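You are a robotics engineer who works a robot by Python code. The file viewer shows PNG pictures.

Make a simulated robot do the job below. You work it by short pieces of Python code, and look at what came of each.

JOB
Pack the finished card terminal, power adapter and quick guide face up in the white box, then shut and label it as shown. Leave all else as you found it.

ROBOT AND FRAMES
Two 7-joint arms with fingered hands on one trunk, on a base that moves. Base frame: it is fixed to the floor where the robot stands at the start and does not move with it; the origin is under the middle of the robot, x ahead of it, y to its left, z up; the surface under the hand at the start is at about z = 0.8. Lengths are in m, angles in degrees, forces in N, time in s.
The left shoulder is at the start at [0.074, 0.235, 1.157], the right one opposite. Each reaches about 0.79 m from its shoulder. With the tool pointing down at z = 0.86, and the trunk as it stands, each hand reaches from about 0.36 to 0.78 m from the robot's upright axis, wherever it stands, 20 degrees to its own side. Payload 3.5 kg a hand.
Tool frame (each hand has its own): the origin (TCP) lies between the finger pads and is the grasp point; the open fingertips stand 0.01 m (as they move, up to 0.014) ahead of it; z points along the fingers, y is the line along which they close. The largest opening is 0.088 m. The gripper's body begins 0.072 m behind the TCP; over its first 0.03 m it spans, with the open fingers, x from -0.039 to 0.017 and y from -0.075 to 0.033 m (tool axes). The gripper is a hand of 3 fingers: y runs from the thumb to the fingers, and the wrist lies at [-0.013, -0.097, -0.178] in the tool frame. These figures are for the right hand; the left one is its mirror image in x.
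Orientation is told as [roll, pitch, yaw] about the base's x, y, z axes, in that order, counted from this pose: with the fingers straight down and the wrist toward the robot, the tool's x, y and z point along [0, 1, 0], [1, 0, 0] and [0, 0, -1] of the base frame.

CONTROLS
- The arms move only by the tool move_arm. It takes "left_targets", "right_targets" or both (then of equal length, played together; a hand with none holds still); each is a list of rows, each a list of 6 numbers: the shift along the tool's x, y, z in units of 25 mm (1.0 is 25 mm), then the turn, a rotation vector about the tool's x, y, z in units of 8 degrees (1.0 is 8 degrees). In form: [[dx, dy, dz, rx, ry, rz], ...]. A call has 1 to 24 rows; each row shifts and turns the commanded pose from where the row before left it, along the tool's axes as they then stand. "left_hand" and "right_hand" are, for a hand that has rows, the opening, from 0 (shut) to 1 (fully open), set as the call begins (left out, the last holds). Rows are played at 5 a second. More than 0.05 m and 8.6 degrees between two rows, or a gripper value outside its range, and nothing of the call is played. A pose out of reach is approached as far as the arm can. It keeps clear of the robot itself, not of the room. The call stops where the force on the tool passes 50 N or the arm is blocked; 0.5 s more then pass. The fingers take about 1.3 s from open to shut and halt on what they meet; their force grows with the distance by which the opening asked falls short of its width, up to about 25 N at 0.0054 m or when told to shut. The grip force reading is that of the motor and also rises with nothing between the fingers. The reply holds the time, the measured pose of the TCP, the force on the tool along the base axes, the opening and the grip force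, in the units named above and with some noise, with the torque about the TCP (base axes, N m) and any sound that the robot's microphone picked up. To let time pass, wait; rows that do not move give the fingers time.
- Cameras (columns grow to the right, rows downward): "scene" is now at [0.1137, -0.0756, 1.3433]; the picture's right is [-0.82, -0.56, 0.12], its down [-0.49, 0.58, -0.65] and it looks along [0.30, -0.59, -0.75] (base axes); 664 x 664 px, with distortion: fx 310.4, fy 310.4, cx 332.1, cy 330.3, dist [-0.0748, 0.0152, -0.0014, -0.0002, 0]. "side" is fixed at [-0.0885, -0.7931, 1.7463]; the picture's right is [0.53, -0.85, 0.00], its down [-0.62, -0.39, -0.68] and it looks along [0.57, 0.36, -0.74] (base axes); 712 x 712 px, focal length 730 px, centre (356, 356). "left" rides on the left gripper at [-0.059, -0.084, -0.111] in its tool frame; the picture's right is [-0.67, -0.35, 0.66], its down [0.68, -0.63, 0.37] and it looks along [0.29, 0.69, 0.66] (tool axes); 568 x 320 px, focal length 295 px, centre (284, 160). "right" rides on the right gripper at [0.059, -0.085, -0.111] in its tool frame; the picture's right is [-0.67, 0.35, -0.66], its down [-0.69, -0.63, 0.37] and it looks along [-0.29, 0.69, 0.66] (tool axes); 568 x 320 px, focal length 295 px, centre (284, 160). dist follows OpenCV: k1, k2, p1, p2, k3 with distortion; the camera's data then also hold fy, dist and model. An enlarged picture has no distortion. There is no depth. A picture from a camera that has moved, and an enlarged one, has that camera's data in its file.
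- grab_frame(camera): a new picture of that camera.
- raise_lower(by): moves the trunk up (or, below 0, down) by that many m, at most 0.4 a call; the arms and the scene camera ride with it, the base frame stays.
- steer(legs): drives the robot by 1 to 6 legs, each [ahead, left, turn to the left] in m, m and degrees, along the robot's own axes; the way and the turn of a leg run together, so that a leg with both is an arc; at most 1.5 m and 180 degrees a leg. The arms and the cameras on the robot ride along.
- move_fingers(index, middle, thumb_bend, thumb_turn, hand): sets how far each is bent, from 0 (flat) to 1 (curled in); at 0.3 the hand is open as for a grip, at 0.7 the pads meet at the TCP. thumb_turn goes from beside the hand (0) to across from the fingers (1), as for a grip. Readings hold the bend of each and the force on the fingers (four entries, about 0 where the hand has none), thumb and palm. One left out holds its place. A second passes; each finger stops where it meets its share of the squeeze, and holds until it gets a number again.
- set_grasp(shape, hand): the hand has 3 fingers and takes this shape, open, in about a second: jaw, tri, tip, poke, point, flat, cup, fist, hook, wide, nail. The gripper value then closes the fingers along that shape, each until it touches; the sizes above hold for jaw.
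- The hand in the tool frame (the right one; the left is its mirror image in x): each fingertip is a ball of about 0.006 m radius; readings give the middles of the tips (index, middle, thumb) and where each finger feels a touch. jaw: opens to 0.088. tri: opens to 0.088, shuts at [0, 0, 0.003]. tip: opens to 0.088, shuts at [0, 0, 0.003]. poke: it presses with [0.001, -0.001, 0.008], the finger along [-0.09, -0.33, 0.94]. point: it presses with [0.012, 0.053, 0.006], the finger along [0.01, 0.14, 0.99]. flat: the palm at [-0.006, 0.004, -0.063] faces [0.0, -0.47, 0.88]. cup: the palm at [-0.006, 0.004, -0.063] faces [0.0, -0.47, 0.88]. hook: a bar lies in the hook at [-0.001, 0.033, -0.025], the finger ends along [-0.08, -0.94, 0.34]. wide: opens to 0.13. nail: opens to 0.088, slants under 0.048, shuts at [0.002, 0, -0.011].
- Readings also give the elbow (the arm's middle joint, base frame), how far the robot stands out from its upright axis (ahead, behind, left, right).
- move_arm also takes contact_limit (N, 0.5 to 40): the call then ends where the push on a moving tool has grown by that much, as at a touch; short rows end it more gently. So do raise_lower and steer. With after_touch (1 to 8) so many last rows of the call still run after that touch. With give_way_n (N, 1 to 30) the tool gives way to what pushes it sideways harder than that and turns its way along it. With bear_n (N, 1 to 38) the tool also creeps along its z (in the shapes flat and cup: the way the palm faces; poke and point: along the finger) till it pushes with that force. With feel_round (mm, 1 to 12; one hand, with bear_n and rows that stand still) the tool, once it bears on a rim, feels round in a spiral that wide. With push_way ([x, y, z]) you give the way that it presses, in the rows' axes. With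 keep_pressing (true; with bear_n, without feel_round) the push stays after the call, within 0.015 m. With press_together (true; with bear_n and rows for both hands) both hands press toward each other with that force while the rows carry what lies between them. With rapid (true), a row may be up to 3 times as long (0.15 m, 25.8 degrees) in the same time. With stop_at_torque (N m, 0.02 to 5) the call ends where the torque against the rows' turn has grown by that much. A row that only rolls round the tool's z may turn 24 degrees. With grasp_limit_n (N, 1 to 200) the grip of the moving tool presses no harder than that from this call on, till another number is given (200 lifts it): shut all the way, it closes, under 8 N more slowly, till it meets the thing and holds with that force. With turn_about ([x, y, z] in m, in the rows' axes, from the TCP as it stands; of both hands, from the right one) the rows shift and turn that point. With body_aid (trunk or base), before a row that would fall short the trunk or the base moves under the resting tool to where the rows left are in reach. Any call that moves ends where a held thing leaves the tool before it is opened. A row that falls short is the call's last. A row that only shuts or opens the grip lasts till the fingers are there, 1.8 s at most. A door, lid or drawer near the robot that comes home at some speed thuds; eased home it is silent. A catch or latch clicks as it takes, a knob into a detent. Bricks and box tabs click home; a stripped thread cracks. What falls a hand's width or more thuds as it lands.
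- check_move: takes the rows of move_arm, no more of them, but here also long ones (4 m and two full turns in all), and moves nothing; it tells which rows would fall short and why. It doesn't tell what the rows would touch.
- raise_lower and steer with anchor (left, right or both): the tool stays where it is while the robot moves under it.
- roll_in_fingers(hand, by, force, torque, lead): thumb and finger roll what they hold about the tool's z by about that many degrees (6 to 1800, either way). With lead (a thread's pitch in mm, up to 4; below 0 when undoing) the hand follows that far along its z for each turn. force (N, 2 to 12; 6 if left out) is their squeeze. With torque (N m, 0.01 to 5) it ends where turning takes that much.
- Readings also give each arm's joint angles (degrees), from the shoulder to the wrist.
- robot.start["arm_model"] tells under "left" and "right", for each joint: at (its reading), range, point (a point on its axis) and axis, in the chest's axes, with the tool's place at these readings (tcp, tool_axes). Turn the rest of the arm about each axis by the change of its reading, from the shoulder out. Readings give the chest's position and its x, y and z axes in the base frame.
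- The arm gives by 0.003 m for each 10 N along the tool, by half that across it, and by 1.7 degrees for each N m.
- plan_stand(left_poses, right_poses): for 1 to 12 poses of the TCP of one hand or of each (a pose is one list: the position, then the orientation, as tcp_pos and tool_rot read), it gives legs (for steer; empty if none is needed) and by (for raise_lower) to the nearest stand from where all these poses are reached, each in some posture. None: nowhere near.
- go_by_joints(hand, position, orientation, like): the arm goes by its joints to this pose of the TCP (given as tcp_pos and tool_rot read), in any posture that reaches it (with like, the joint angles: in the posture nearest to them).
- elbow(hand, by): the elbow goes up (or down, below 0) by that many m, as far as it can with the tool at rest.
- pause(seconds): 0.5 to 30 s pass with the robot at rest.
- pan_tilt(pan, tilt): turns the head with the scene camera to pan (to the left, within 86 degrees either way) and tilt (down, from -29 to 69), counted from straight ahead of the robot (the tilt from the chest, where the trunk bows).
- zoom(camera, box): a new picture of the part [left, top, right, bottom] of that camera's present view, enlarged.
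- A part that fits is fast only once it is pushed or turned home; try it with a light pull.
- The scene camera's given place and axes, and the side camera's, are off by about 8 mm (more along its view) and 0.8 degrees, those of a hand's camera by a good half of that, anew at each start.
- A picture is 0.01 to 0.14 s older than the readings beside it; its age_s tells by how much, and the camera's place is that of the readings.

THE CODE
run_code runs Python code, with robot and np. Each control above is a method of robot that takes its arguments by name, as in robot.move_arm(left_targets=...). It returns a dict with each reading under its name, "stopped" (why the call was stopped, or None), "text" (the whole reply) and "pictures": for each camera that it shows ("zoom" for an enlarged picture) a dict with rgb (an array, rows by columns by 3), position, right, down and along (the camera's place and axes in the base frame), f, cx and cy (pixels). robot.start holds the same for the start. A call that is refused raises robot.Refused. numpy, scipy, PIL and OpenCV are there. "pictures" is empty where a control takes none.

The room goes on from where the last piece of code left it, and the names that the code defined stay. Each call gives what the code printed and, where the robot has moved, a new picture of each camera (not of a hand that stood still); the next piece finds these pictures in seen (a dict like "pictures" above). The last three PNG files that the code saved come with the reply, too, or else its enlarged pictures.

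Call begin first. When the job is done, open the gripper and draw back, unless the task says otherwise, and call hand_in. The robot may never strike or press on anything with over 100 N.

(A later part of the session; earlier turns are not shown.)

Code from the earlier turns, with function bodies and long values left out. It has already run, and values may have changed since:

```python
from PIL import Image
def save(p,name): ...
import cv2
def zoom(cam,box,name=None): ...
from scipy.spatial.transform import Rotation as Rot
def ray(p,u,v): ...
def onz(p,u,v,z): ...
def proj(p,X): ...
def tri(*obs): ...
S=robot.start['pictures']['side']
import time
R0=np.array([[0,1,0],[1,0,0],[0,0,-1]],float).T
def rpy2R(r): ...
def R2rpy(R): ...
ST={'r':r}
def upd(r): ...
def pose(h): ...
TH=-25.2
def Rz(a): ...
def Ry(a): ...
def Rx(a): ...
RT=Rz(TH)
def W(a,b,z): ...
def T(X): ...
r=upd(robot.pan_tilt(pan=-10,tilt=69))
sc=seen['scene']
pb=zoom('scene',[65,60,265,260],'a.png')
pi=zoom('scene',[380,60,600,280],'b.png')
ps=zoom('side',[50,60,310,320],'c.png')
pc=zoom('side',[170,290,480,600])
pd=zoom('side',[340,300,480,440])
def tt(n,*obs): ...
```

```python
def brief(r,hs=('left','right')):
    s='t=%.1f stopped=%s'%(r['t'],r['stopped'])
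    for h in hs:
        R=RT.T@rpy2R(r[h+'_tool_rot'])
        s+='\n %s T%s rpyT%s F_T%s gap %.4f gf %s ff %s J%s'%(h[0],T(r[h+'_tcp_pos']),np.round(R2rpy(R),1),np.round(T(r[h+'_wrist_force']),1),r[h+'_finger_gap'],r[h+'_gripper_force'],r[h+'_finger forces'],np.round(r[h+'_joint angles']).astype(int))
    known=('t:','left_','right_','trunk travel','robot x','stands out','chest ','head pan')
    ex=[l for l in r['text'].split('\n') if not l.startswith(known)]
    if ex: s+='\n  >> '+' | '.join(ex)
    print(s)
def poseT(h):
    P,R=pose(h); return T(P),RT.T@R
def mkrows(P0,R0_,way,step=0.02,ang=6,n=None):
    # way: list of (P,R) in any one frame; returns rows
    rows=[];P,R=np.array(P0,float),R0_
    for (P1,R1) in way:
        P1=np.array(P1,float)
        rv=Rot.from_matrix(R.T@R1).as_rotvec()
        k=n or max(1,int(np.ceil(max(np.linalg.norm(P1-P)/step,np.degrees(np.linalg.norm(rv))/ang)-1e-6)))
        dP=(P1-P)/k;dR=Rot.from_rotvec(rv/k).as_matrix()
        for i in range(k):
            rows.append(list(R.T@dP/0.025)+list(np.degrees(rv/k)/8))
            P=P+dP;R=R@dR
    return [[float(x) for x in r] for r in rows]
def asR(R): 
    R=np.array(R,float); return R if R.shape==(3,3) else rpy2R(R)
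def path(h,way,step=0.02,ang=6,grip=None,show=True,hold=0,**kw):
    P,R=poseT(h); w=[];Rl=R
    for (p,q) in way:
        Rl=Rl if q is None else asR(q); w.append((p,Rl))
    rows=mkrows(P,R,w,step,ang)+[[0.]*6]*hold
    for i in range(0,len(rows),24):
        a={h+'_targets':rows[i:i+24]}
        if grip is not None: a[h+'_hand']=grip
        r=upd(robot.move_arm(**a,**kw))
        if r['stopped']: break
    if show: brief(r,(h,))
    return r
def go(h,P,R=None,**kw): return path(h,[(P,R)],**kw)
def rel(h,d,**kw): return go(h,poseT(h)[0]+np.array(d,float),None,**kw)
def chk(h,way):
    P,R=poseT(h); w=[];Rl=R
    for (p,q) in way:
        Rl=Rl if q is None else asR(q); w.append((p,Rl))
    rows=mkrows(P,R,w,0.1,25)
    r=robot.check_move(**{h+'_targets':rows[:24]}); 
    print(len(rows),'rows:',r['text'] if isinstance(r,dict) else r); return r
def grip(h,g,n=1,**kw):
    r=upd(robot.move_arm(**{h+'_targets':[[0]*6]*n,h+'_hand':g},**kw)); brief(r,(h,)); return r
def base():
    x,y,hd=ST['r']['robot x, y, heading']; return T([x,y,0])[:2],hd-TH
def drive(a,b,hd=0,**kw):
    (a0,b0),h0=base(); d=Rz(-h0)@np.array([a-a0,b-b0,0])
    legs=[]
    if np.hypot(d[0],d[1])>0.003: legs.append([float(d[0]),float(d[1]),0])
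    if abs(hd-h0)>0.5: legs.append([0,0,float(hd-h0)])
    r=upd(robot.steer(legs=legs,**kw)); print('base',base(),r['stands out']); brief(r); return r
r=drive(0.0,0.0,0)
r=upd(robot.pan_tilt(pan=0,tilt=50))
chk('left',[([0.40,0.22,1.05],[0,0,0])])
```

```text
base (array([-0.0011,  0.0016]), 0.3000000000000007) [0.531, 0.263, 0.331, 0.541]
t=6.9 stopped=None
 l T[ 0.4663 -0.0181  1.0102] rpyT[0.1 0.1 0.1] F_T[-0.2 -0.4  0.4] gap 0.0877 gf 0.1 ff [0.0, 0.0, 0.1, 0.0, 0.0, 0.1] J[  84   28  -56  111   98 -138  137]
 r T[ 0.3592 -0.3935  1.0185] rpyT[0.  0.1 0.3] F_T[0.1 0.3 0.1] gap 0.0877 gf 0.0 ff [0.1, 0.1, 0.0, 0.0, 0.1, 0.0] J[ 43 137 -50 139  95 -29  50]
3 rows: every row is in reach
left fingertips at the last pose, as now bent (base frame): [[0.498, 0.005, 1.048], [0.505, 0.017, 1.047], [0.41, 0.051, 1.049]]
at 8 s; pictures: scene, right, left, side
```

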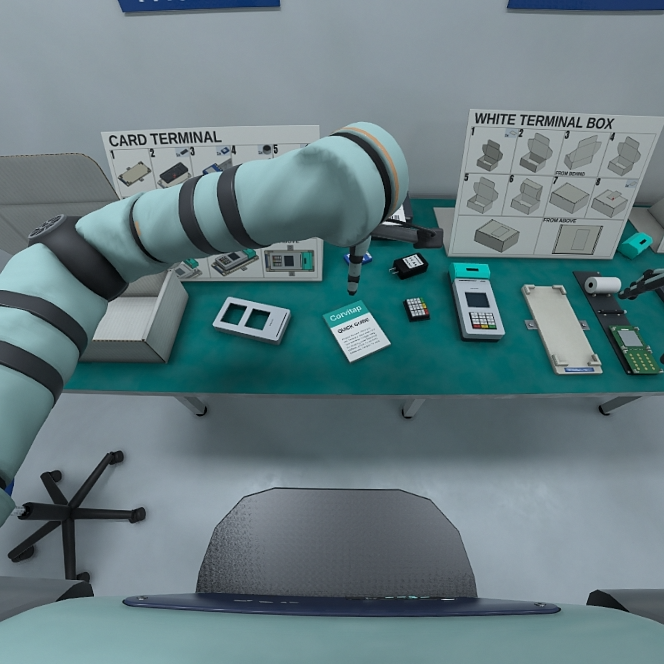

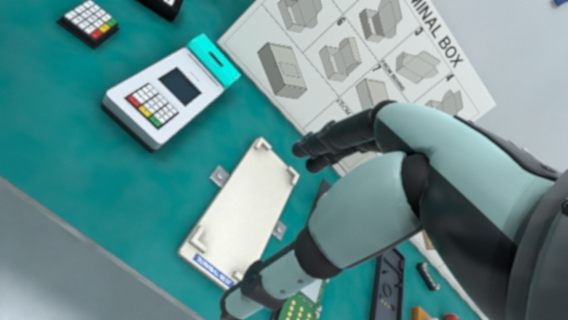

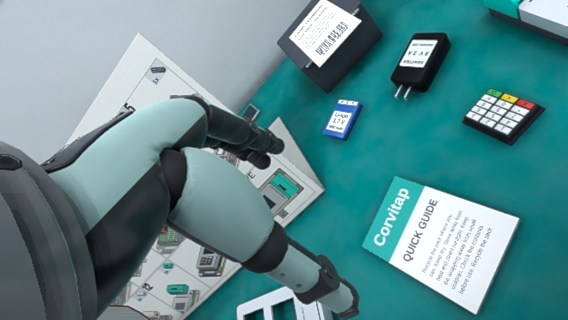

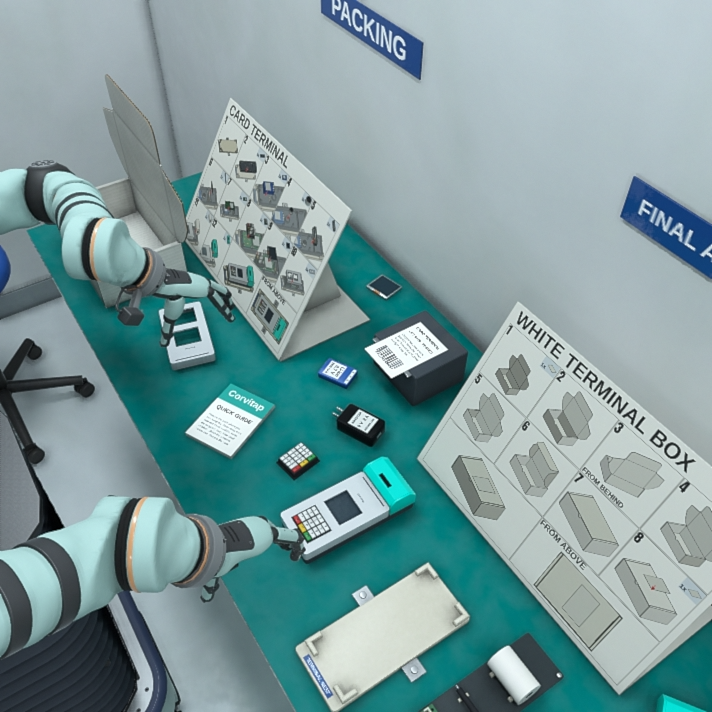

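```python
p=zoom('scene',[440,95,664,280],'a.png')
sc1=seen['scene']
r=upd(robot.pan_tilt(pan=-35,tilt=35))
save(robot.grab_frame(camera='scene')['pictures']['scene'],'b.png')
p=zoom('scene',[230,120,430,320],'c.png')
```

```text
at 10 s; pictures: scene, side, a.png, b.png, c.png
```

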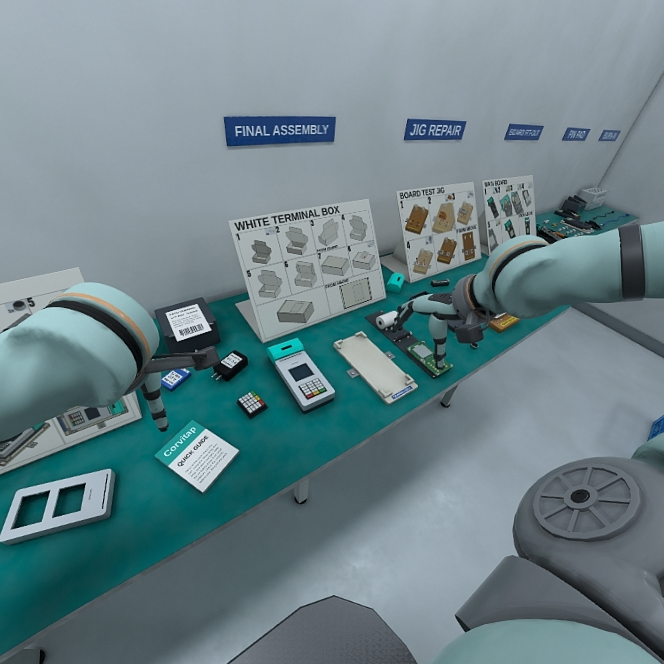

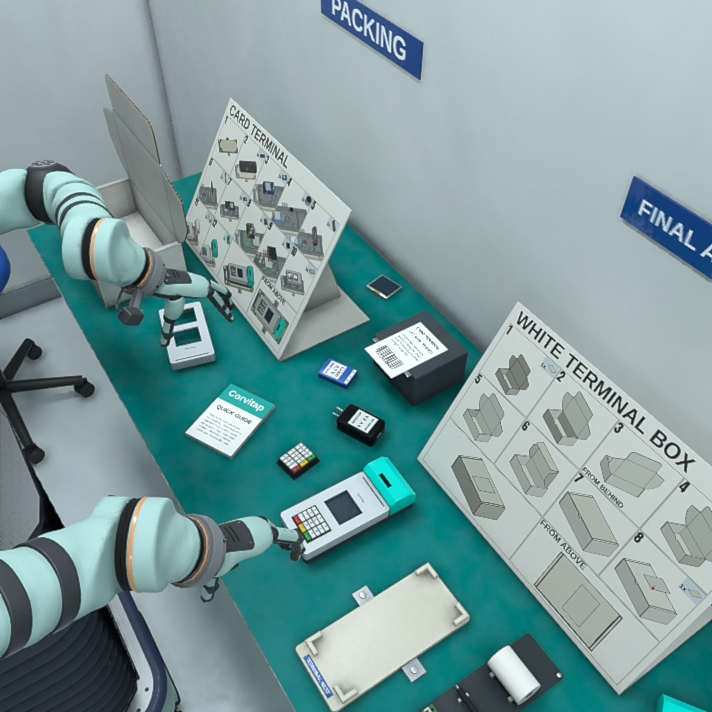

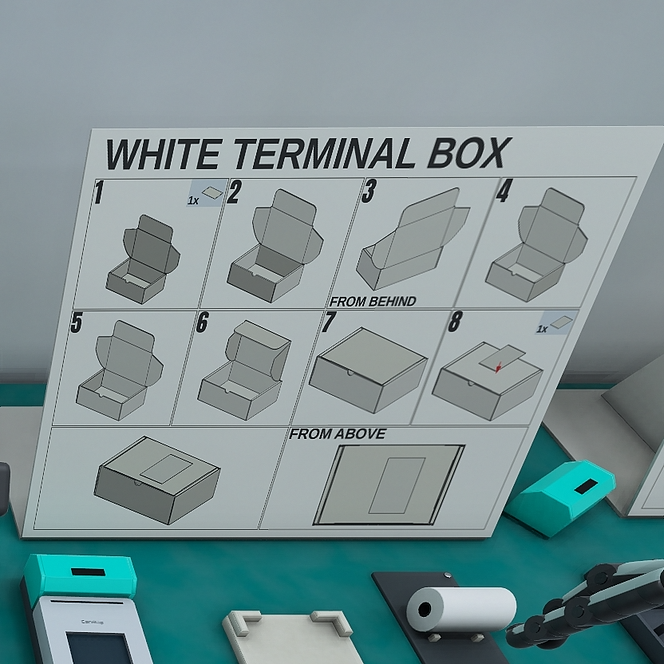

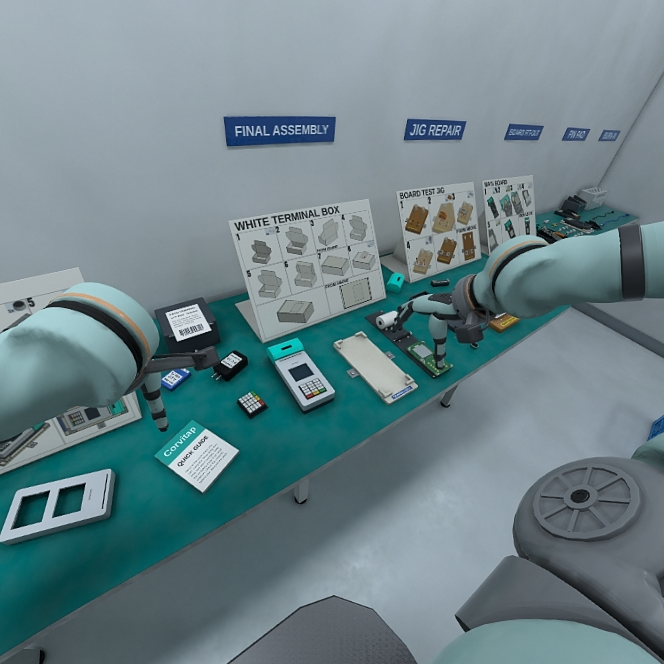

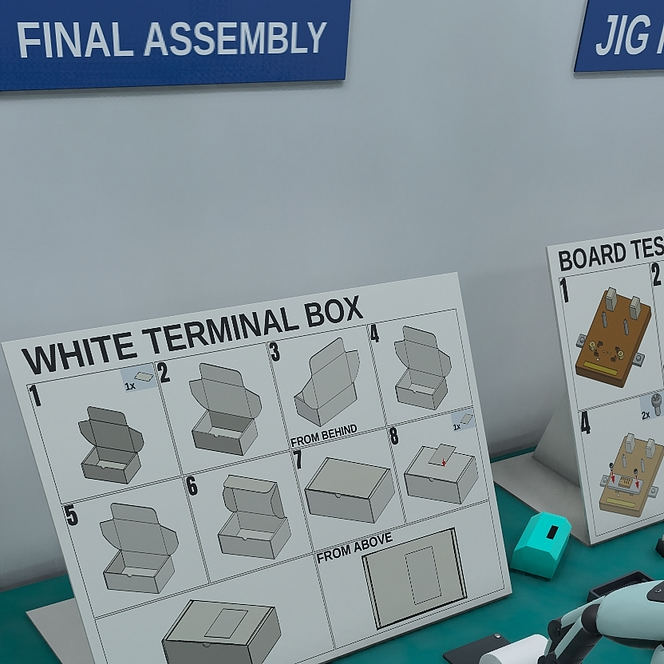

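```python
Hm=cv2.getPerspectiveTransform(np.float32([[210,161],[522,499],[361,667],[69,330]]),np.float32([[-125,80],[125,80],[125,-80],[-125,-80]]))
L=cv2.perspectiveTransform(np.float32([[[316,329],[407,429],[301,545],[213,446]]]),Hm)[0];print(L,L.mean(0))
r=go('left',[0.38,0.12,1.02],[0,0,0])
r=upd(robot.pan_tilt(pan=30,tilt=40))
```

```text
[[-16.8918  54.9864]
 [ 56.2722  54.7983]
 [ 56.6017 -54.9779]
 [-16.7121 -55.7459]] [19.8175 -0.2348]
t=11.9 stopped=None
 l T[0.3786 0.1212 1.0197] rpyT[0.1 0.1 0.1] F_T[ 0.3 -0.5 -0.2] gap 0.0877 gf 0.1 ff [0.0, 0.1, 0.0, 0.0, 0.1, 0.0] J[  76   55  -48  144  114 -141  147]
  >> left joints allow a turn about the tool's z of: [140.0, -20.0]
at 14 s; pictures: scene, left, side
```

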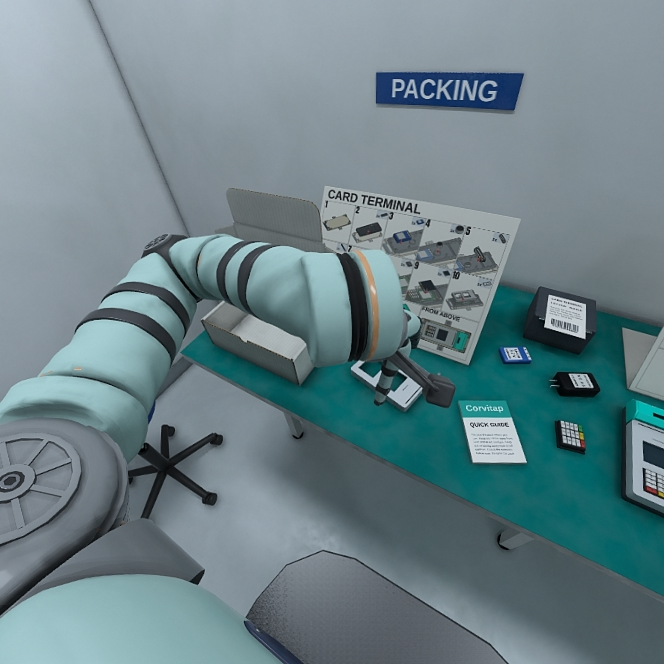

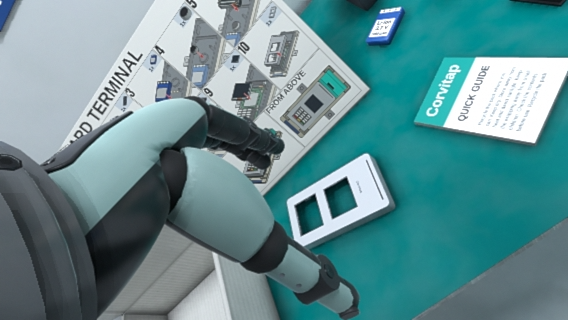

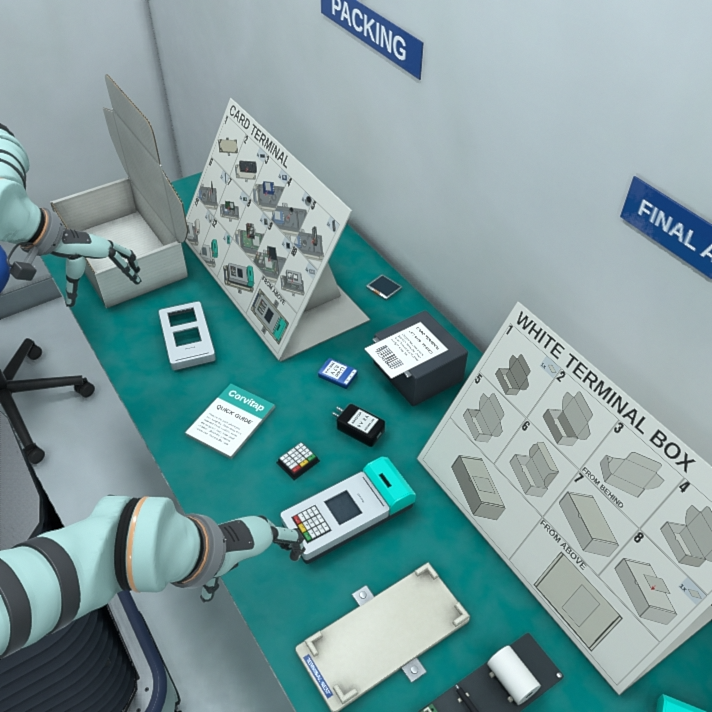

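```python
from scipy.optimize import least_squares
AM=robot.start['arm_model']
def chestT():
    r=ST['r']; return T(r['chest position']),RT.T@np.array(r['chest axes']).T
def fk(h,q,chest=None):
    m=AM[h];R=np.eye(3);t=np.zeros(3);pts=[]
    for i in range(7):
        p=np.array(m['point'][i]);a=np.array(m['axis'][i]);a=a/np.linalg.norm(a)
        pts.append(R@p+t)
        Ri=Rot.from_rotvec(a*np.radians(q[i]-m['at'][i])).as_matrix()
        t=R@(p-Ri@p)+t;R=R@Ri
    cp,cR=chest or chestT()
    P=cp+cR@(R@np.array(m['tcp'])+t);Rt=cR@R@np.array(m['tool_axes']).T
    return P,Rt,np.array([cp+cR@p for p in pts])
for h in('left','right'):
    P,R,pts=fk(h,ST['r'][h+'_joint angles']);print(P,R2rpy(R),poseT(h)[0]);print(pts)
def ik(h,P,R,q0,chest=None,w=0.0005):
    R=asR(R);rg=np.array(AM[h]['range']);chest=chest or chestT();q0=np.clip(q0,rg[:,0]+2.1,rg[:,1]-2.1)
    def f(q):
        p,r,_=fk(h,q,chest)
        return np.r_[(p-P)*10,Rot.from_matrix(r@R.T).as_rotvec()*2,w*np.radians(q-q0)]
    s=least_squares(f,q0,bounds=(rg[:,0]+2,rg[:,1]-2),max_nfev=60,x_scale=50)
    return s.x,np.linalg.norm(s.fun[:6])
def iks(h,P,R,chest=None,n=20,seed=0,pr=True):
    rng=np.random.default_rng(seed);rg=np.array(AM[h]['range']);out=[]
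    for i in range(n):
        q0=rng.uniform(rg[:,0],rg[:,1]);q0[:4]=rng.uniform([-10,10,-90,40],[90,110,30,130])
        q,e=ik(h,np.array(P,float),R,q0,chest)
        if e<0.01:
            pts=fk(h,q,chest)[2];mg=np.min(np.minimum(q-rg[:,0],rg[:,1]-q));out.append((mg,q,pts[3]))
    out.sort(key=lambda x:-x[0])
    if pr:
        for mg,q,e in out[:8]: print('  margin %.0f'%mg,np.round(q).astype(int),'elbow',e)
    return out
t0=time.time();o=iks('left',[0.4,0.3,1.0],[0,0,0]);print(time.time()-t0)
print('right yaw 90');o=iks('right',[0.53,-0.295,0.84],[0,0,90])
print('right yaw -90');o=iks('right',[0.53,-0.295,0.84],[0,0,-90])
```

```text
[0.3781 0.1223 1.0218] [-0.0214  0.0044  0.2646] [0.3788 0.1213 1.0194]
[[0.0514 0.1737 1.1433]
 [0.0724 0.2367 1.1547]
 [0.1406 0.2948 1.1441]
 [0.3188 0.41   1.1266]
 [0.3258 0.3179 1.1526]
 [0.2812 0.1346 1.1995]
 [0.3143 0.1347 1.1556]]
[ 0.3576 -0.3917  1.0214] [ 0.1275 -0.0731  0.1927] [ 0.3593 -0.3934  1.0186]
[[ 0.0525 -0.1723  1.1435]
 [ 0.067  -0.2381  1.1467]
 [ 0.0441 -0.3029  1.2054]
 [ 0.0176 -0.4652  1.3404]
 [ 0.1057 -0.4609  1.3026]
 [ 0.2605 -0.4052  1.1991]
 [ 0.2936 -0.405   1.1552]]
  margin 4 [  24   60    6  140  101 -128   90] elbow [0.1558 0.4953 1.0119]
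  margin 4 [  25   54    8  140  105 -137   93] elbow [0.1648 0.4769 0.9869]
  margin 4 [ 25  92  -9 140  91 -87  86] elbow [0.1232 0.5359 1.1593]
  margin 4 [ 25  92  -9 140  91 -86  86] elbow [0.1228 0.5358 1.1626]
  margin 4 [ 27  42  12 140 155 160 141] elbow [0.1831 0.4343 0.9467]
  margin 4 [  33  100  -20  140 -136   78 -137] elbow [0.1189 0.5323 1.1995]
  margin 3 [  40  103  -29  141 -134   74 -135] elbow [0.1179 0.5293 1.2152]
  margin 3 [ 41 103 -29 141  87 -74  87] elbow [0.1181 0.5292 1.2156]
5.569464445114136
right yaw 90
  margin 68 [ 62  64 -63  70 -80  79  74] elbow [ 0.2724 -0.4551  1.0921]
  margin 68 [ 58  61 -54  70 -88  84  74] elbow [ 0.2678 -0.4537  1.074 ]
  margin 68 [ 55  60 -48  70 -94  87  74] elbow [ 0.2651 -0.4515  1.0621]
  margin 65 [ 53  58 -43  70 -99  91  74] elbow [ 0.263  -0.4486  1.0512]
  margin 44 [  44   42  -12   69  120 -116  -39] elbow [ 0.258  -0.4073  0.9839]
  margin 40 [  46   48  -21   69 -124  107   69] elbow [ 0.2576 -0.4246  1.0035]
  margin 33 [  43   33    3   69  115 -131  -33] elbow [ 0.2624 -0.3723  0.9586]
  margin 25 [ 56  61 -52  70 139 -86 -56] elbow [ 0.2667 -0.4527  1.0687]
right yaw -90
  margin 23 [ 104   46 -124   87 -120   91  -57] elbow [ 0.3553 -0.3375  1.21  ]
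  margin 18 [  88   52  -98   87 -146  113  -70] elbow [ 0.3399 -0.3801  1.1519]
  margin 17 [  44   -6   17   86    1 -140  123] elbow [ 0.2505 -0.1832  0.9124]
  margin 15 [  43   -1   11   86   16 -149  135] elbow [ 0.2517 -0.2088  0.9089]
  margin 12 [  43    1    9   86   20 -152  138] elbow [ 0.2523 -0.2165  0.9085]
  margin 11 [  83   53  -91   87 -153  119  -75] elbow [ 0.3347 -0.3874  1.1336]
  margin 8 [  81   53  -88   87 -156  121  -77] elbow [ 0.3328 -0.3895  1.1271]
  margin 7 [  62   47  -58   87  106 -149 -165] elbow [ 0.3089 -0.3935  1.0479]
at 14 s; pictures: none, as the robot has not moved
```

```python
r=upd(robot.pan_tilt(pan=-15,tilt=50))
r=go('right',[0.42,-0.19,0.95],[0,0,70],grip=0)
r=go('right',[0.42,-0.19,0.85])
r=go('right',[0.42,-0.19,0.795],step=0.004,contact_limit=2)
print(r['right_fingertips'])
def tips(h):
    P,R=poseT(h); return np.array([P+R@np.array(t) for t in ST['r'][h+'_fingertips']])
print(tips('right'))
def projT(p,X): return proj(p,RT@np.array(X,float))
def onzT(p,u,v,z): return T(onz(p,u,v,z))
def zat(cam,X,half,name=None,marks=None):
    p=robot.grab_frame(camera=cam)['pictures'][cam]
    u,v=projT(p,X);H_,W_=p['rgb'].shape[:2]
    hw=half;hh=half*H_/W_
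    u=np.clip(u,hw,W_-hw);v=np.clip(v,hh,H_-hh)
    z=zoom(cam,[u-hw,v-hh,u+hw,v+hh])
    im=np.ascontiguousarray(z['rgb']).astype(np.uint8).copy()
    if marks is not None:
        for m in marks:
            a,b=projT(z,m);cv2.drawMarker(im,(int(round(a)),int(round(b))),(255,0,0),cv2.MARKER_CROSS,10,1)
    if name: Image.fromarray(im).save(name)
    return z
z1=zat('side',poseT('right')[0],60,'a.png',tips('right'))
z2=zat('scene',poseT('right')[0],55,'b.png',tips('right'))
print([projT(z1,t) for t in tips('right')],[projT(z2,t) for t in tips('right')])
```

```text
t=18.1 stopped=None
 r T[ 0.4204 -0.1883  0.9499] rpyT[-0.2 -0.3 70. ] F_T[ 0.7 -1.2 -0.3] gap 0.0054 gf 0.1 ff [0.0, 0.0, 0.0, 0.0, 0.0, 0.0] J[ 53  78 -44 123 114 -64   0]
  >> right joints allow a turn about the tool's z of: [100.0, -80.0]
t=20.3 stopped=None
 r T[ 0.4205 -0.1916  0.8518] rpyT[-0.2 -0.1 70. ] F_T[-0.4  0.3  0.7] gap 0.0000 gf 25.1 ff [0.1, 0.0, 0.0, 0.0, 0.0, 0.1] J[ 43  71 -48 118 100 -56  -7]
  >> right joints allow a turn about the tool's z of: [100.0, -240.0]
t=23.4 stopped=stopped in row 13 (right hand): the force on the tool changed by as much as was asked; the commanded pose now lies on the row's line, as far along as the tool got
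 r T[ 0.4171 -0.1908  0.8085] rpyT[-0.1 -0.4 70.1] F_T[ 0.7  0.2 -0.1] gap 0.0000 gf 25.0 ff [0.1, 0.0, 0.1, 0.0, 0.0, 0.0] J[ 39  68 -50 114  95 -53 -11]
  >> right joints allow a turn about the tool's z of: [140.0, -240.0] | stopped in row 13 (right hand): the force on the tool changed by as much as was asked; the commanded pose now lies on the row's line, as far along as the tool got
[[0.0047, -0.0019, 0.0019], [-0.0101, -0.0005, 0.0017], [-0.002, 0.0021, 0.0001]]
[[ 0.4121 -0.1909  0.8066]
 [ 0.4265 -0.1947  0.8068]
 [ 0.4197 -0.1895  0.8084]]
[array([342.1676, 373.036 ]), array([401.1309, 356.079 ]), array([366.4816, 350.099 ])] [array([338.1133, 348.8451]), array([335.1006, 309.4842]), array([327.2981, 327.241 ])]
at 23 s; pictures: scene, right, side, a.png, b.png
```

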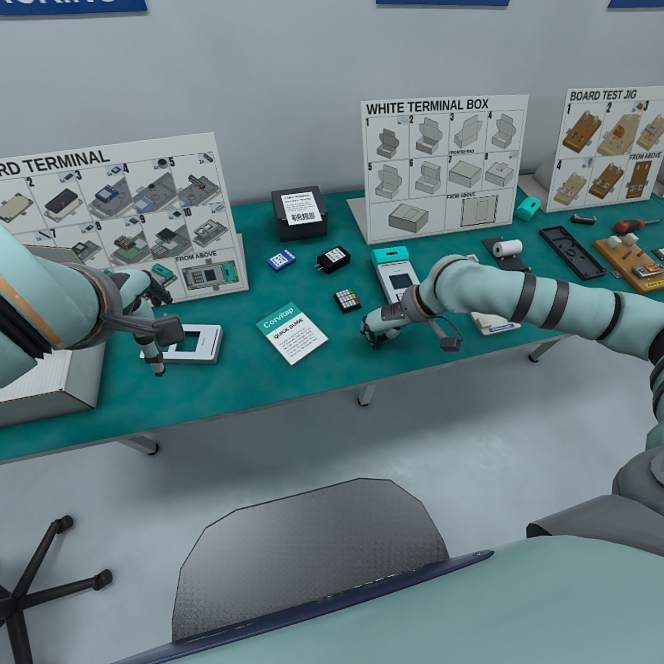

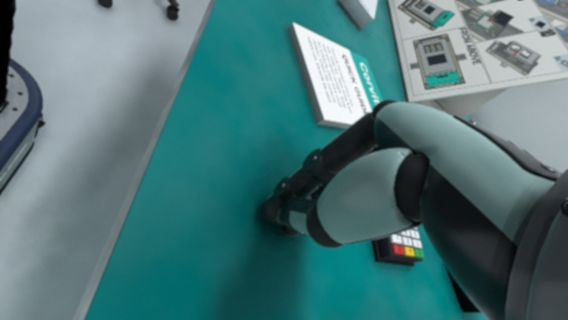

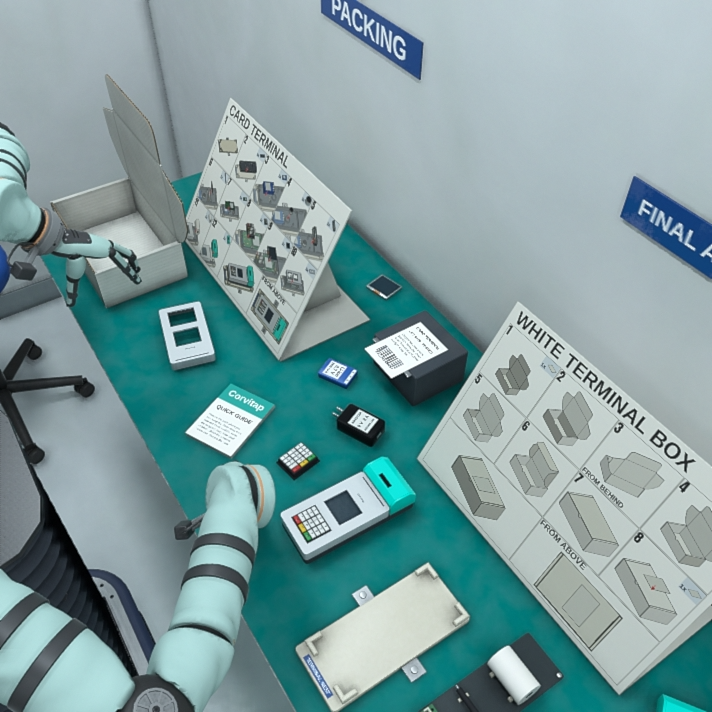

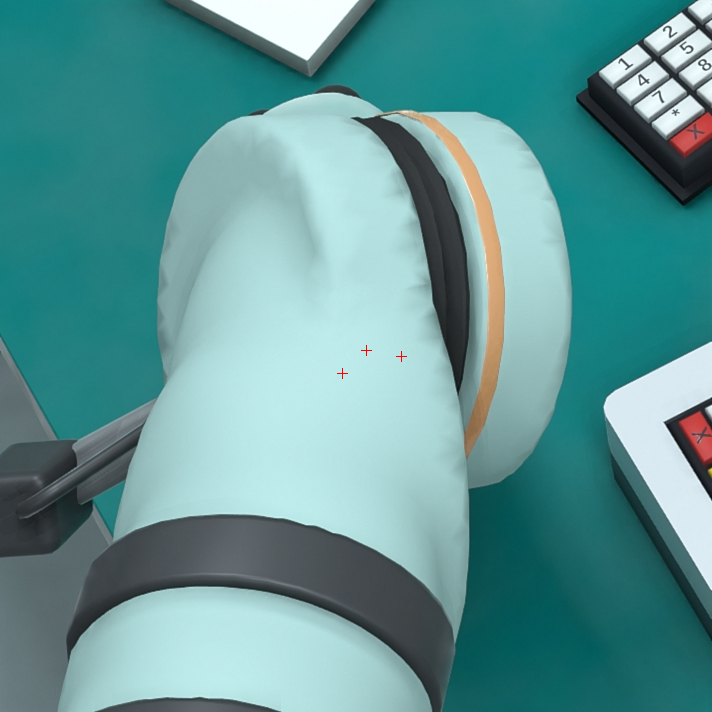

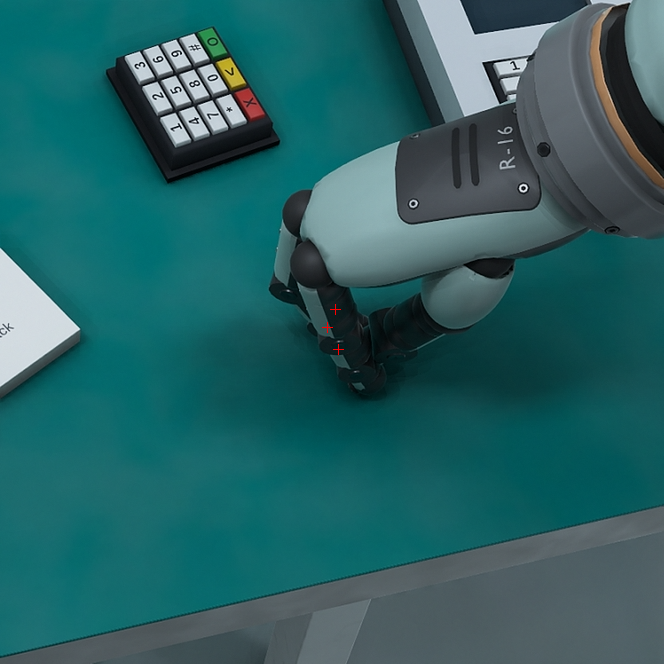

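```python
r=go('right',[0.42,-0.19,0.97],grip=1,show=False)
# boards' planes
pS=robot.grab_frame(camera='side')['pictures']['side']; pC=robot.grab_frame(camera='scene')['pictures']['scene']
wTL=T(tri((pS,518,302),(pC,361,101))[0]); wBL=T(tri((pS,417,459),(pC,368,244))[0]); cTR=T(tri((pS,351,210),(pC,213,132))[0]); cBR=T(tri((pS,281,359),(pC,248,291))[0])
print(wTL,wBL,cTR,cBR)
def unit(v): v=np.array(v,float); return v/np.linalg.norm(v)
uw=unit((wTL-wBL)*[1,0,1]);uc=unit((cTR-cBR)*[1,0,1])
PATCH={'guide':(np.array([0.48,-0.05,0.806]),np.array([0,-1.,0]),np.array([-1.,0,0]),0.07),
 'label':(np.array([0.765,-0.125,0.871]),np.array([0,-1.,0]),np.array([-1.,0,0]),0.065),
 'wb':(wBL+uw*0.19+[0,-0.15,0],np.array([0,-1.,0]),-uw,0.14),
 'cb':(cBR+uc*0.15+[0,0.15,0],np.array([0,-1.,0]),-uc,0.14)}
OBS=[]
def snap(cam):
    p=robot.grab_frame(camera=cam)['pictures'][cam];H_,W_=p['rgb'].shape[:2];got=[]
    for k,(c,e1,e2,s) in PATCH.items():
        if (RT@c-p['position'])@p['along']<0.05: continue
        cs=np.array([projT(p,c+e1*s*i+e2*s*j) for i in(-1,1) for j in(-1,1)]);m=projT(p,c)
        if not(0<m[0]<W_ and 0<m[1]<H_): continue
        lo=np.maximum(cs.min(0),0);hi=np.minimum(cs.max(0),[W_,H_])
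        try: z=zoom(cam,[lo[0],lo[1],hi[0],hi[1]])
        except robot.Refused as e: print(e);continue
        OBS.append((cam,k,z));got.append(k)
    print(cam,got)
snap('side');snap('scene');snap('right');snap('left')
for P,R in [([0.45,-0.22,1.0],[0,0,30]),([0.48,-0.20,1.0],[0,0,110]),([0.45,-0.22,1.03],[0,-35,40]),([0.42,-0.30,1.0],[0,0,0])]:
    r=go('right',P,R,hold=2);snap('right')
for pt in [(20,35),(-35,60),(0,30)]:
    upd(robot.pan_tilt(pan=pt[0],tilt=pt[1]));snap('scene')
snap('side')
save(OBS[-1][2],'a.png')
```

```text
[ 0.8294 -0.2691  1.0646] [ 0.6791 -0.2682  0.8102] [0.7518 0.0287 1.0643] [0.6051 0.0316 0.8029]
side ['guide', 'label', 'wb', 'cb']
scene ['guide', 'label', 'wb', 'cb']
right ['guide', 'label', 'cb']
left ['guide', 'cb']
t=28.2 stopped=None
 r T[ 0.4497 -0.2206  1.0007] rpyT[ 0.2  0.1 29.9] F_T[ 0.4 -0.2  0.7] gap 0.0830 gf 0.1 ff [0.1, 0.1, 0.0, 0.1, 0.0, 0.0] J[ 63  86 -47 130  95 -69  54]
  >> right joints allow a turn about the tool's z of: [80.0, -100.0]
right ['guide', 'label', 'wb']
t=31.5 stopped=None
 r T[ 0.4808 -0.1998  1.    ] rpyT[  0.2   0.  110. ] F_T[-0.5 -0.5 -0.2] gap 0.0830 gf 0.2 ff [0.0, 0.0, 0.0, 0.0, 0.0, 0.0] J[  70   63  -46   91  152 -106  -33]
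  >> right joints allow a turn about the tool's z of: [160.0, -20.0]
right ['guide', 'cb']
t=35.0 stopped=None
 r T[ 0.4491 -0.2186  1.029 ] rpyT[ -0.5 -34.9  40.2] F_T[ 0.1 -0.4  0. ] gap 0.0830 gf 0.0 ff [0.1, 0.0, 0.1, 0.0, 0.1, 0.0] J[ 13  93 -10 135  56 -17  41]
  >> right joints allow a turn about the tool's z of: [30.0, 0.0]
right ['guide', 'label', 'cb']
t=37.2 stopped=None
 r T[ 0.4216 -0.3004  1.0002] rpyT[0.  0.  0.1] F_T[ 0.1 -0.6  1.2] gap 0.0830 gf 0.0 ff [0.0, 0.0, 0.0, 0.0, 0.1, 0.0] J[ 37  96 -22 137  90 -81  85]
  >> right joints allow a turn about the tool's z of: [50.0, -110.0]
right ['wb']
scene ['guide', 'label', 'cb']
scene ['guide', 'label', 'wb']
scene ['guide', 'label', 'wb', 'cb']
side ['guide', 'label', 'wb', 'cb']
at 42 s; pictures: scene, right, side, a.png
```

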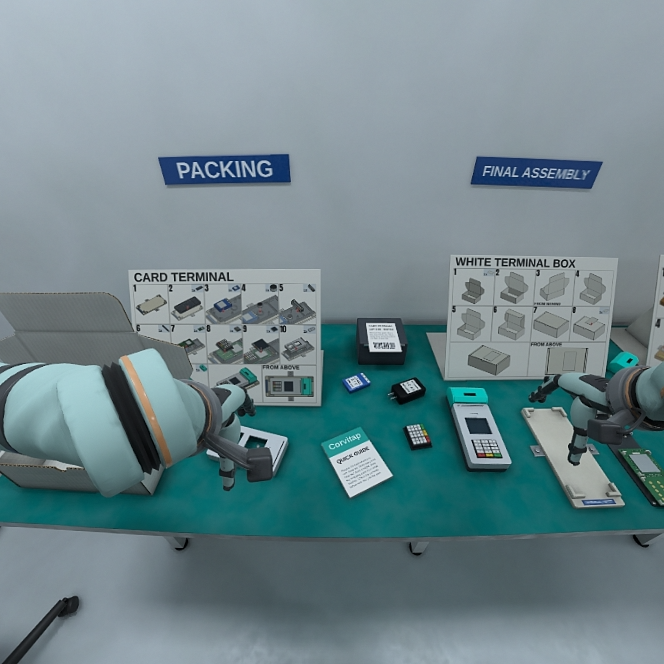

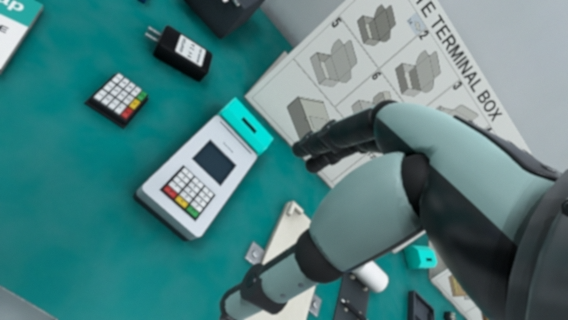

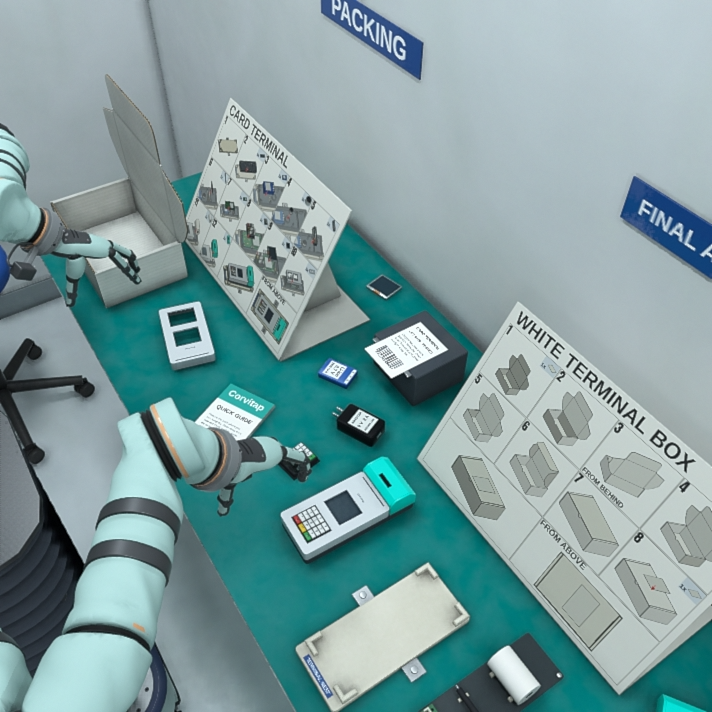

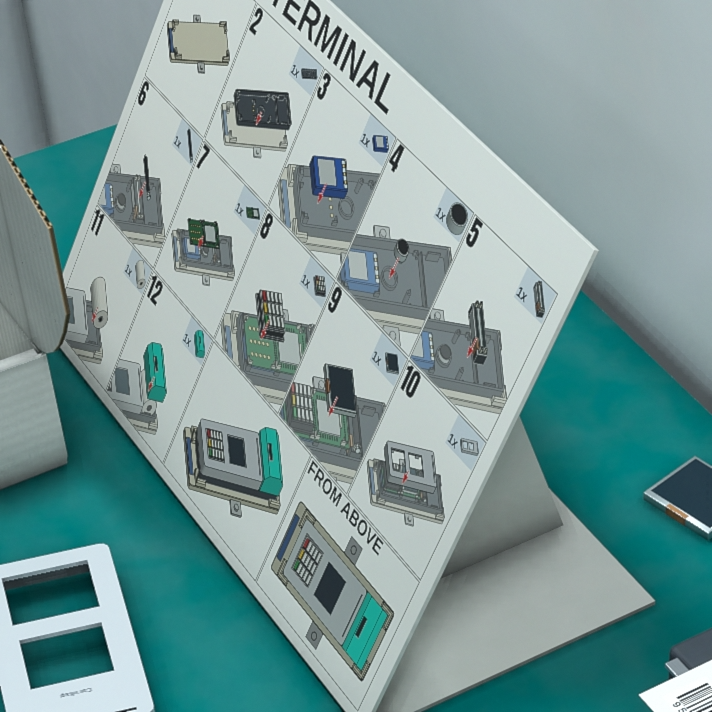

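```python
def rectify(p,c,e1,e2,s,N=500):
    src=np.float32([projT(p,c+e1*s*i+e2*s*j) for i,j in[(-1,-1),(1,-1),(1,1),(-1,1)]])
    H=cv2.getPerspectiveTransform(np.float32([[0,0],[N,0],[N,N],[0,N]]),src)
    im=cv2.warpPerspective(np.asarray(p['rgb']).astype(np.uint8),H,(N,N),flags=cv2.INTER_LINEAR|cv2.WARP_INVERSE_MAP)
    return im,H
sift=cv2.SIFT_create()
def feats(o):
    im,H=rectify(o[2],*PATCH[o[1]]);g=cv2.GaussianBlur(cv2.cvtColor(im,cv2.COLOR_RGB2GRAY),(0,0),1.0)
    k,d=sift.detectAndCompute(g,None);return np.float32([x.pt for x in k]),d,H,g
def build():
    F=[feats(o) for o in OBS];D=[]
    for key in PATCH:
        idx=[i for i,o in enumerate(OBS) if o[1]==key and F[i][1] is not None and len(F[i][0])>10]
        def match(i,j):
            m=cv2.BFMatcher().knnMatch(F[i][1],F[j][1],k=2);m=[a for a,b in m if a.distance<0.8*b.distance and np.linalg.norm(F[i][0][a.queryIdx]-F[j][0][a.trainIdx])<130]
            if len(m)<10: return None
            A=F[i][0][[a.queryIdx for a in m]];B=F[j][0][[a.trainIdx for a in m]]
            H,ins=cv2.findHomography(A,B,cv2.RANSAC,1.5)
            if H is None or ins.sum()<15: return None
            return H,A[ins[:,0]>0]
        ref=max(idx,key=lambda i:len(F[i][0]) if OBS[i][0]=='scene' else 0)
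        g=np.linspace(60,440,5);G=np.float32([[x,y] for x in g for y in g])
        for j in idx:
            if j==ref: H=np.eye(3);A=F[ref][0]
            else:
                mm=match(ref,j)
                if mm is None: print('nomatch',key,OBS[j][0]);continue
                H,A=mm
            hull=cv2.convexHull(A)
            n=0
            for gi,q in enumerate(G):
                if cv2.pointPolygonTest(hull,(float(q[0]),float(q[1])),True)>-15:
                    uv=cv2.perspectiveTransform(q[None,None],F[j][2]@H)[0,0];D.append((j,(key,gi),uv));n+=1
            print(key,OBS[j][0],len(A),n,end='; ')
    return D
D=build()
CAMS=['scene','side','left','right']
def corr(p,d):
    Rc=np.array([p['right'],p['down'],p['along']]).T; U,_,Vt=np.linalg.svd(Rc);Rc=U@Vt
    q=dict(p);q['position']=np.array(p['position'])+Rc@d[:3];Rn=Rc@Rot.from_rotvec(d[3:]).as_matrix()
    q['right'],q['down'],q['along']=Rn.T;return q
def solve(D):
    from collections import Counter
    cnt=Counter(d[1] for d in D);D=[d for d in D if cnt[d[1]]>=3];ids=sorted({d[1] for d in D})
    X0=np.array([tri(*[(OBS[j][2],*uv) for j,i2,uv in D if i2==i])[0] for i in ids]);ix={i:n for n,i in enumerate(ids)}
    js=sorted({d[0] for d in D})
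    def f(x):
        ds=x[:24].reshape(4,6);X=x[24:].reshape(-1,3);P={j:corr(OBS[j][2],ds[CAMS.index(OBS[j][0])]) for j in js};res=[]
        for j,i,uv in D: res+=list((proj(P[j],X[ix[i]])-uv)/P[j]['f']/0.002)
        for c,s in zip(range(4),[1,1,.55,.55]): res+=list(ds[c,:3]/(0.006*s))+list(ds[c,3:]/(0.01*s))
        return np.array(res)
    s=least_squares(f,np.r_[np.zeros(24),X0.ravel()],loss='soft_l1',x_scale=0.01,max_nfev=25)
    print('\nrms mrad',2*np.sqrt(np.mean(s.fun[:-24]**2)),'start',2*np.sqrt(np.mean(f(np.r_[np.zeros(24),X0.ravel()])[:-24]**2)))
    X=s.x[24:].reshape(-1,3)
    for k in('guide','label'): print(k,[round(X[ix[i]][2],4) for i in ids if i[0]==k])
    return dict(zip(CAMS,s.x[:24].reshape(4,6)))
CAL=solve(D);print(CAL)
zc=corr(z2,CAL['scene']);print(projT(zc,[0.4121,-0.1909,0.8066]),'seen 366,383')
```

```text
nomatch guide side
guide scene 727 11; guide right 94 10; guide left 217 11; guide right 156 11; guide right 90 9; guide right 47 5; guide scene 699 11; guide scene 1188 11; guide scene 673 11; guide side 322 9; label side 635 11; label scene 697 14; label right 29 6; label right 43 8; nomatch label right
label scene 683 13; label scene 1118 14; label scene 663 13; label side 641 11; wb side 343 20; wb scene 361 19; nomatch wb right
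wb right 58 8; wb scene 980 20; wb scene 434 20; wb side 345 20; cb side 471 23; cb scene 1347 25; cb right 165 20; cb left 254 17; nomatch cb right
cb right 167 21; cb scene 697 22; cb scene 743 23; cb side 472 23; 
rms mrad 0.5125226754174695 start 8.65371298154477
guide [np.float64(0.8062), np.float64(0.8062), np.float64(0.8061), np.float64(0.8064), np.float64(0.8068), np.float64(0.806), np.float64(0.806), np.float64(0.8063), np.float64(0.8063), np.float64(0.8055), np.float64(0.8062)]
label [np.float64(0.8743), np.float64(0.8743), np.float64(0.8743), np.float64(0.8749), np.float64(0.8749), np.float64(0.8745), np.float64(0.8744), np.float64(0.8742), np.float64(0.8748), np.float64(0.8742), np.float64(0.8741), np.float64(0.8741), np.float64(0.8748)]
{'scene': array([-0.0036, -0.0006,  0.0019,  0.0162, -0.0126, -0.0096]), 'side': array([ 0.0024, -0.0052, -0.0115, -0.0002,  0.0057, -0.0055]), 'left': array([-0.0047,  0.0022, -0.0078, -0.0088, -0.0059, -0.0081]), 'right': array([-0.0004,  0.001 , -0.0076, -0.0012,  0.0008, -0.0012])}
[372.9366 383.3983] seen 366,383
at 42 s; pictures: none, as the robot has not moved
```

```python
def cgrab(cam): return corr(robot.grab_frame(camera=cam)['pictures'][cam],CAL[cam])
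def cz(cam,X,size,name=None,marks=None,lines=None):
    p=cgrab(cam);X=np.array(X,float)
    half=p['f']*size/2/np.linalg.norm(RT@X-p['position'])
    u,v=projT(p,X);H_,W_=p['rgb'].shape[:2]
    hh=min(half,H_/2);hw=min(hh*W_/H_,W_/2)
    u=np.clip(u,hw,W_-hw);v=np.clip(v,hh,H_-hh)
    z=corr(zoom(cam,[u-hw,v-hh,u+hw,v+hh]),CAL[cam])
    draw(z,name,marks,lines);return z
def draw(z,name,marks=None,lines=None):
    im=np.ascontiguousarray(z['rgb']).astype(np.uint8).copy()
    ip=lambda m:tuple(int(round(c)) for c in np.clip(projT(z,m),-5000,5000))
    for m in (marks if marks is not None else []): cv2.drawMarker(im,ip(m),(255,0,0),cv2.MARKER_CROSS,10,1)
    for L in (lines or []):
        for a,b in zip(L[:-1],L[1:]): cv2.line(im,ip(a),ip(b),(255,0,255),1,cv2.LINE_AA)
    if name: Image.fromarray(im).save(name)
def triT(*obs):
    X,e=tri(*obs);return T(X),e
pi_=corr(pi,CAL['scene']);pc_=corr(pc,CAL['side']);pb_=corr(pb,CAL['scene']);ps_=corr(ps,CAL['side']);pd_=corr(pd,CAL['side'])
for n,*o in [('box FR bottom',(pb_,540,507),(ps_,156,677)),('box BR bottom',(pb_,627,300),(ps_,376,592)),('box BR top',(pb_,595,177),(ps_,358,500)),('box BL inner bottom',(pb_,272,214),(ps_,238,414)),('guide FR',(pi_,212,564),(pc_,140,381)),('guide BR',(pi_,162,410),(pc_,241,264)),('label FL',(pi_,285,149),(pd_,126,247)),('label FR',(pi_,400,174),(pd_,262,397)),('label BL',(pi_,311,24),(pd_,409,114)),('label BR',(pi_,421,45),(pd_,549,252)),('disp FR bottom',(pi_,371,241),(pd_,373,541)),('adapter label a',(pi_,337,302),(pd_,98,558)),('adapter label b',(pi_,398,335),(pd_,141,677)),('term screen FL',(pi_,492,512),(pc_,355,486)),('term screen FR',(pi_,562,528),(pc_,393,540)),('term screen BR',(pi_,567,476),(pc_,442,512)),('term hood slot',(pi_,559,389),(pc_,494,437)),('term key red',(pi_,497,574),(pc_,292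,526))]:
    print(n,*triT(*o))
print('guide',[onzT(pi_,u,v,0.8062) for u,v in[(37,430),(162,410),(212,564),(80,586)]])
upd(robot.pan_tilt(pan=-20,tilt=45))
zt1=cz('scene',[0.54,-0.295,0.82],0.24,'a.png');zt2=cz('side',[0.54,-0.295,0.82],0.24,'b.png');za=cz('side',[0.645,-0.175,0.82],0.12,'c.png')
```

```text
box FR bottom [0.4079 0.3342 0.7982] [0.0006, 0.0006]
box BR bottom [0.5725 0.3346 0.7991] [0.0003, 0.0003]
box BR top [0.5735 0.3336 0.8833] [0.0003, 0.0003]
box BL inner bottom [0.5665 0.5864 0.8022] [0.0005, 0.0005]
guide FR [ 0.4543 -0.1027  0.805 ] [0.0006, 0.0006]
guide BR [ 0.5626 -0.0477  0.8037] [0.0002, 0.0002]
label FL [ 0.723  -0.0742  0.8734] [0.0001, 0.0001]
label FR [ 0.7242 -0.1509  0.8733] [0.0002, 0.0002]
label BL [ 0.8377 -0.0737  0.8739] [0.0002, 0.0002]
label BR [ 0.8387 -0.1498  0.8746] [0.0008, 0.0008]
disp FR bottom [ 0.7586 -0.1712  0.7988] [0.0, 0.0]
adapter label a [ 0.6672 -0.1449  0.8237] [0.0, 0.0]
adapter label b [ 0.6536 -0.1907  0.822 ] [0.0, 0.0]
term screen FL [ 0.5287 -0.2647  0.8277] [0.0013, 0.0013]
term screen FR [ 0.5293 -0.3099  0.8276] [0.0007, 0.0007]
term screen BR [ 0.5667 -0.3093  0.8285] [0.0007, 0.0007]
term hood slot [ 0.6193 -0.2886  0.8424] [0.0001, 0.0001]
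term key red [ 0.4805 -0.2698  0.8317] [0.0005, 0.0005]
guide [array([0.5198, 0.0328, 0.8062]), array([ 0.5605, -0.0472,  0.8062]), array([ 0.4528, -0.1025,  0.8062]), array([ 0.4122, -0.0217,  0.8062])]
at 43 s; pictures: scene, side, a.png, b.png, c.png
```

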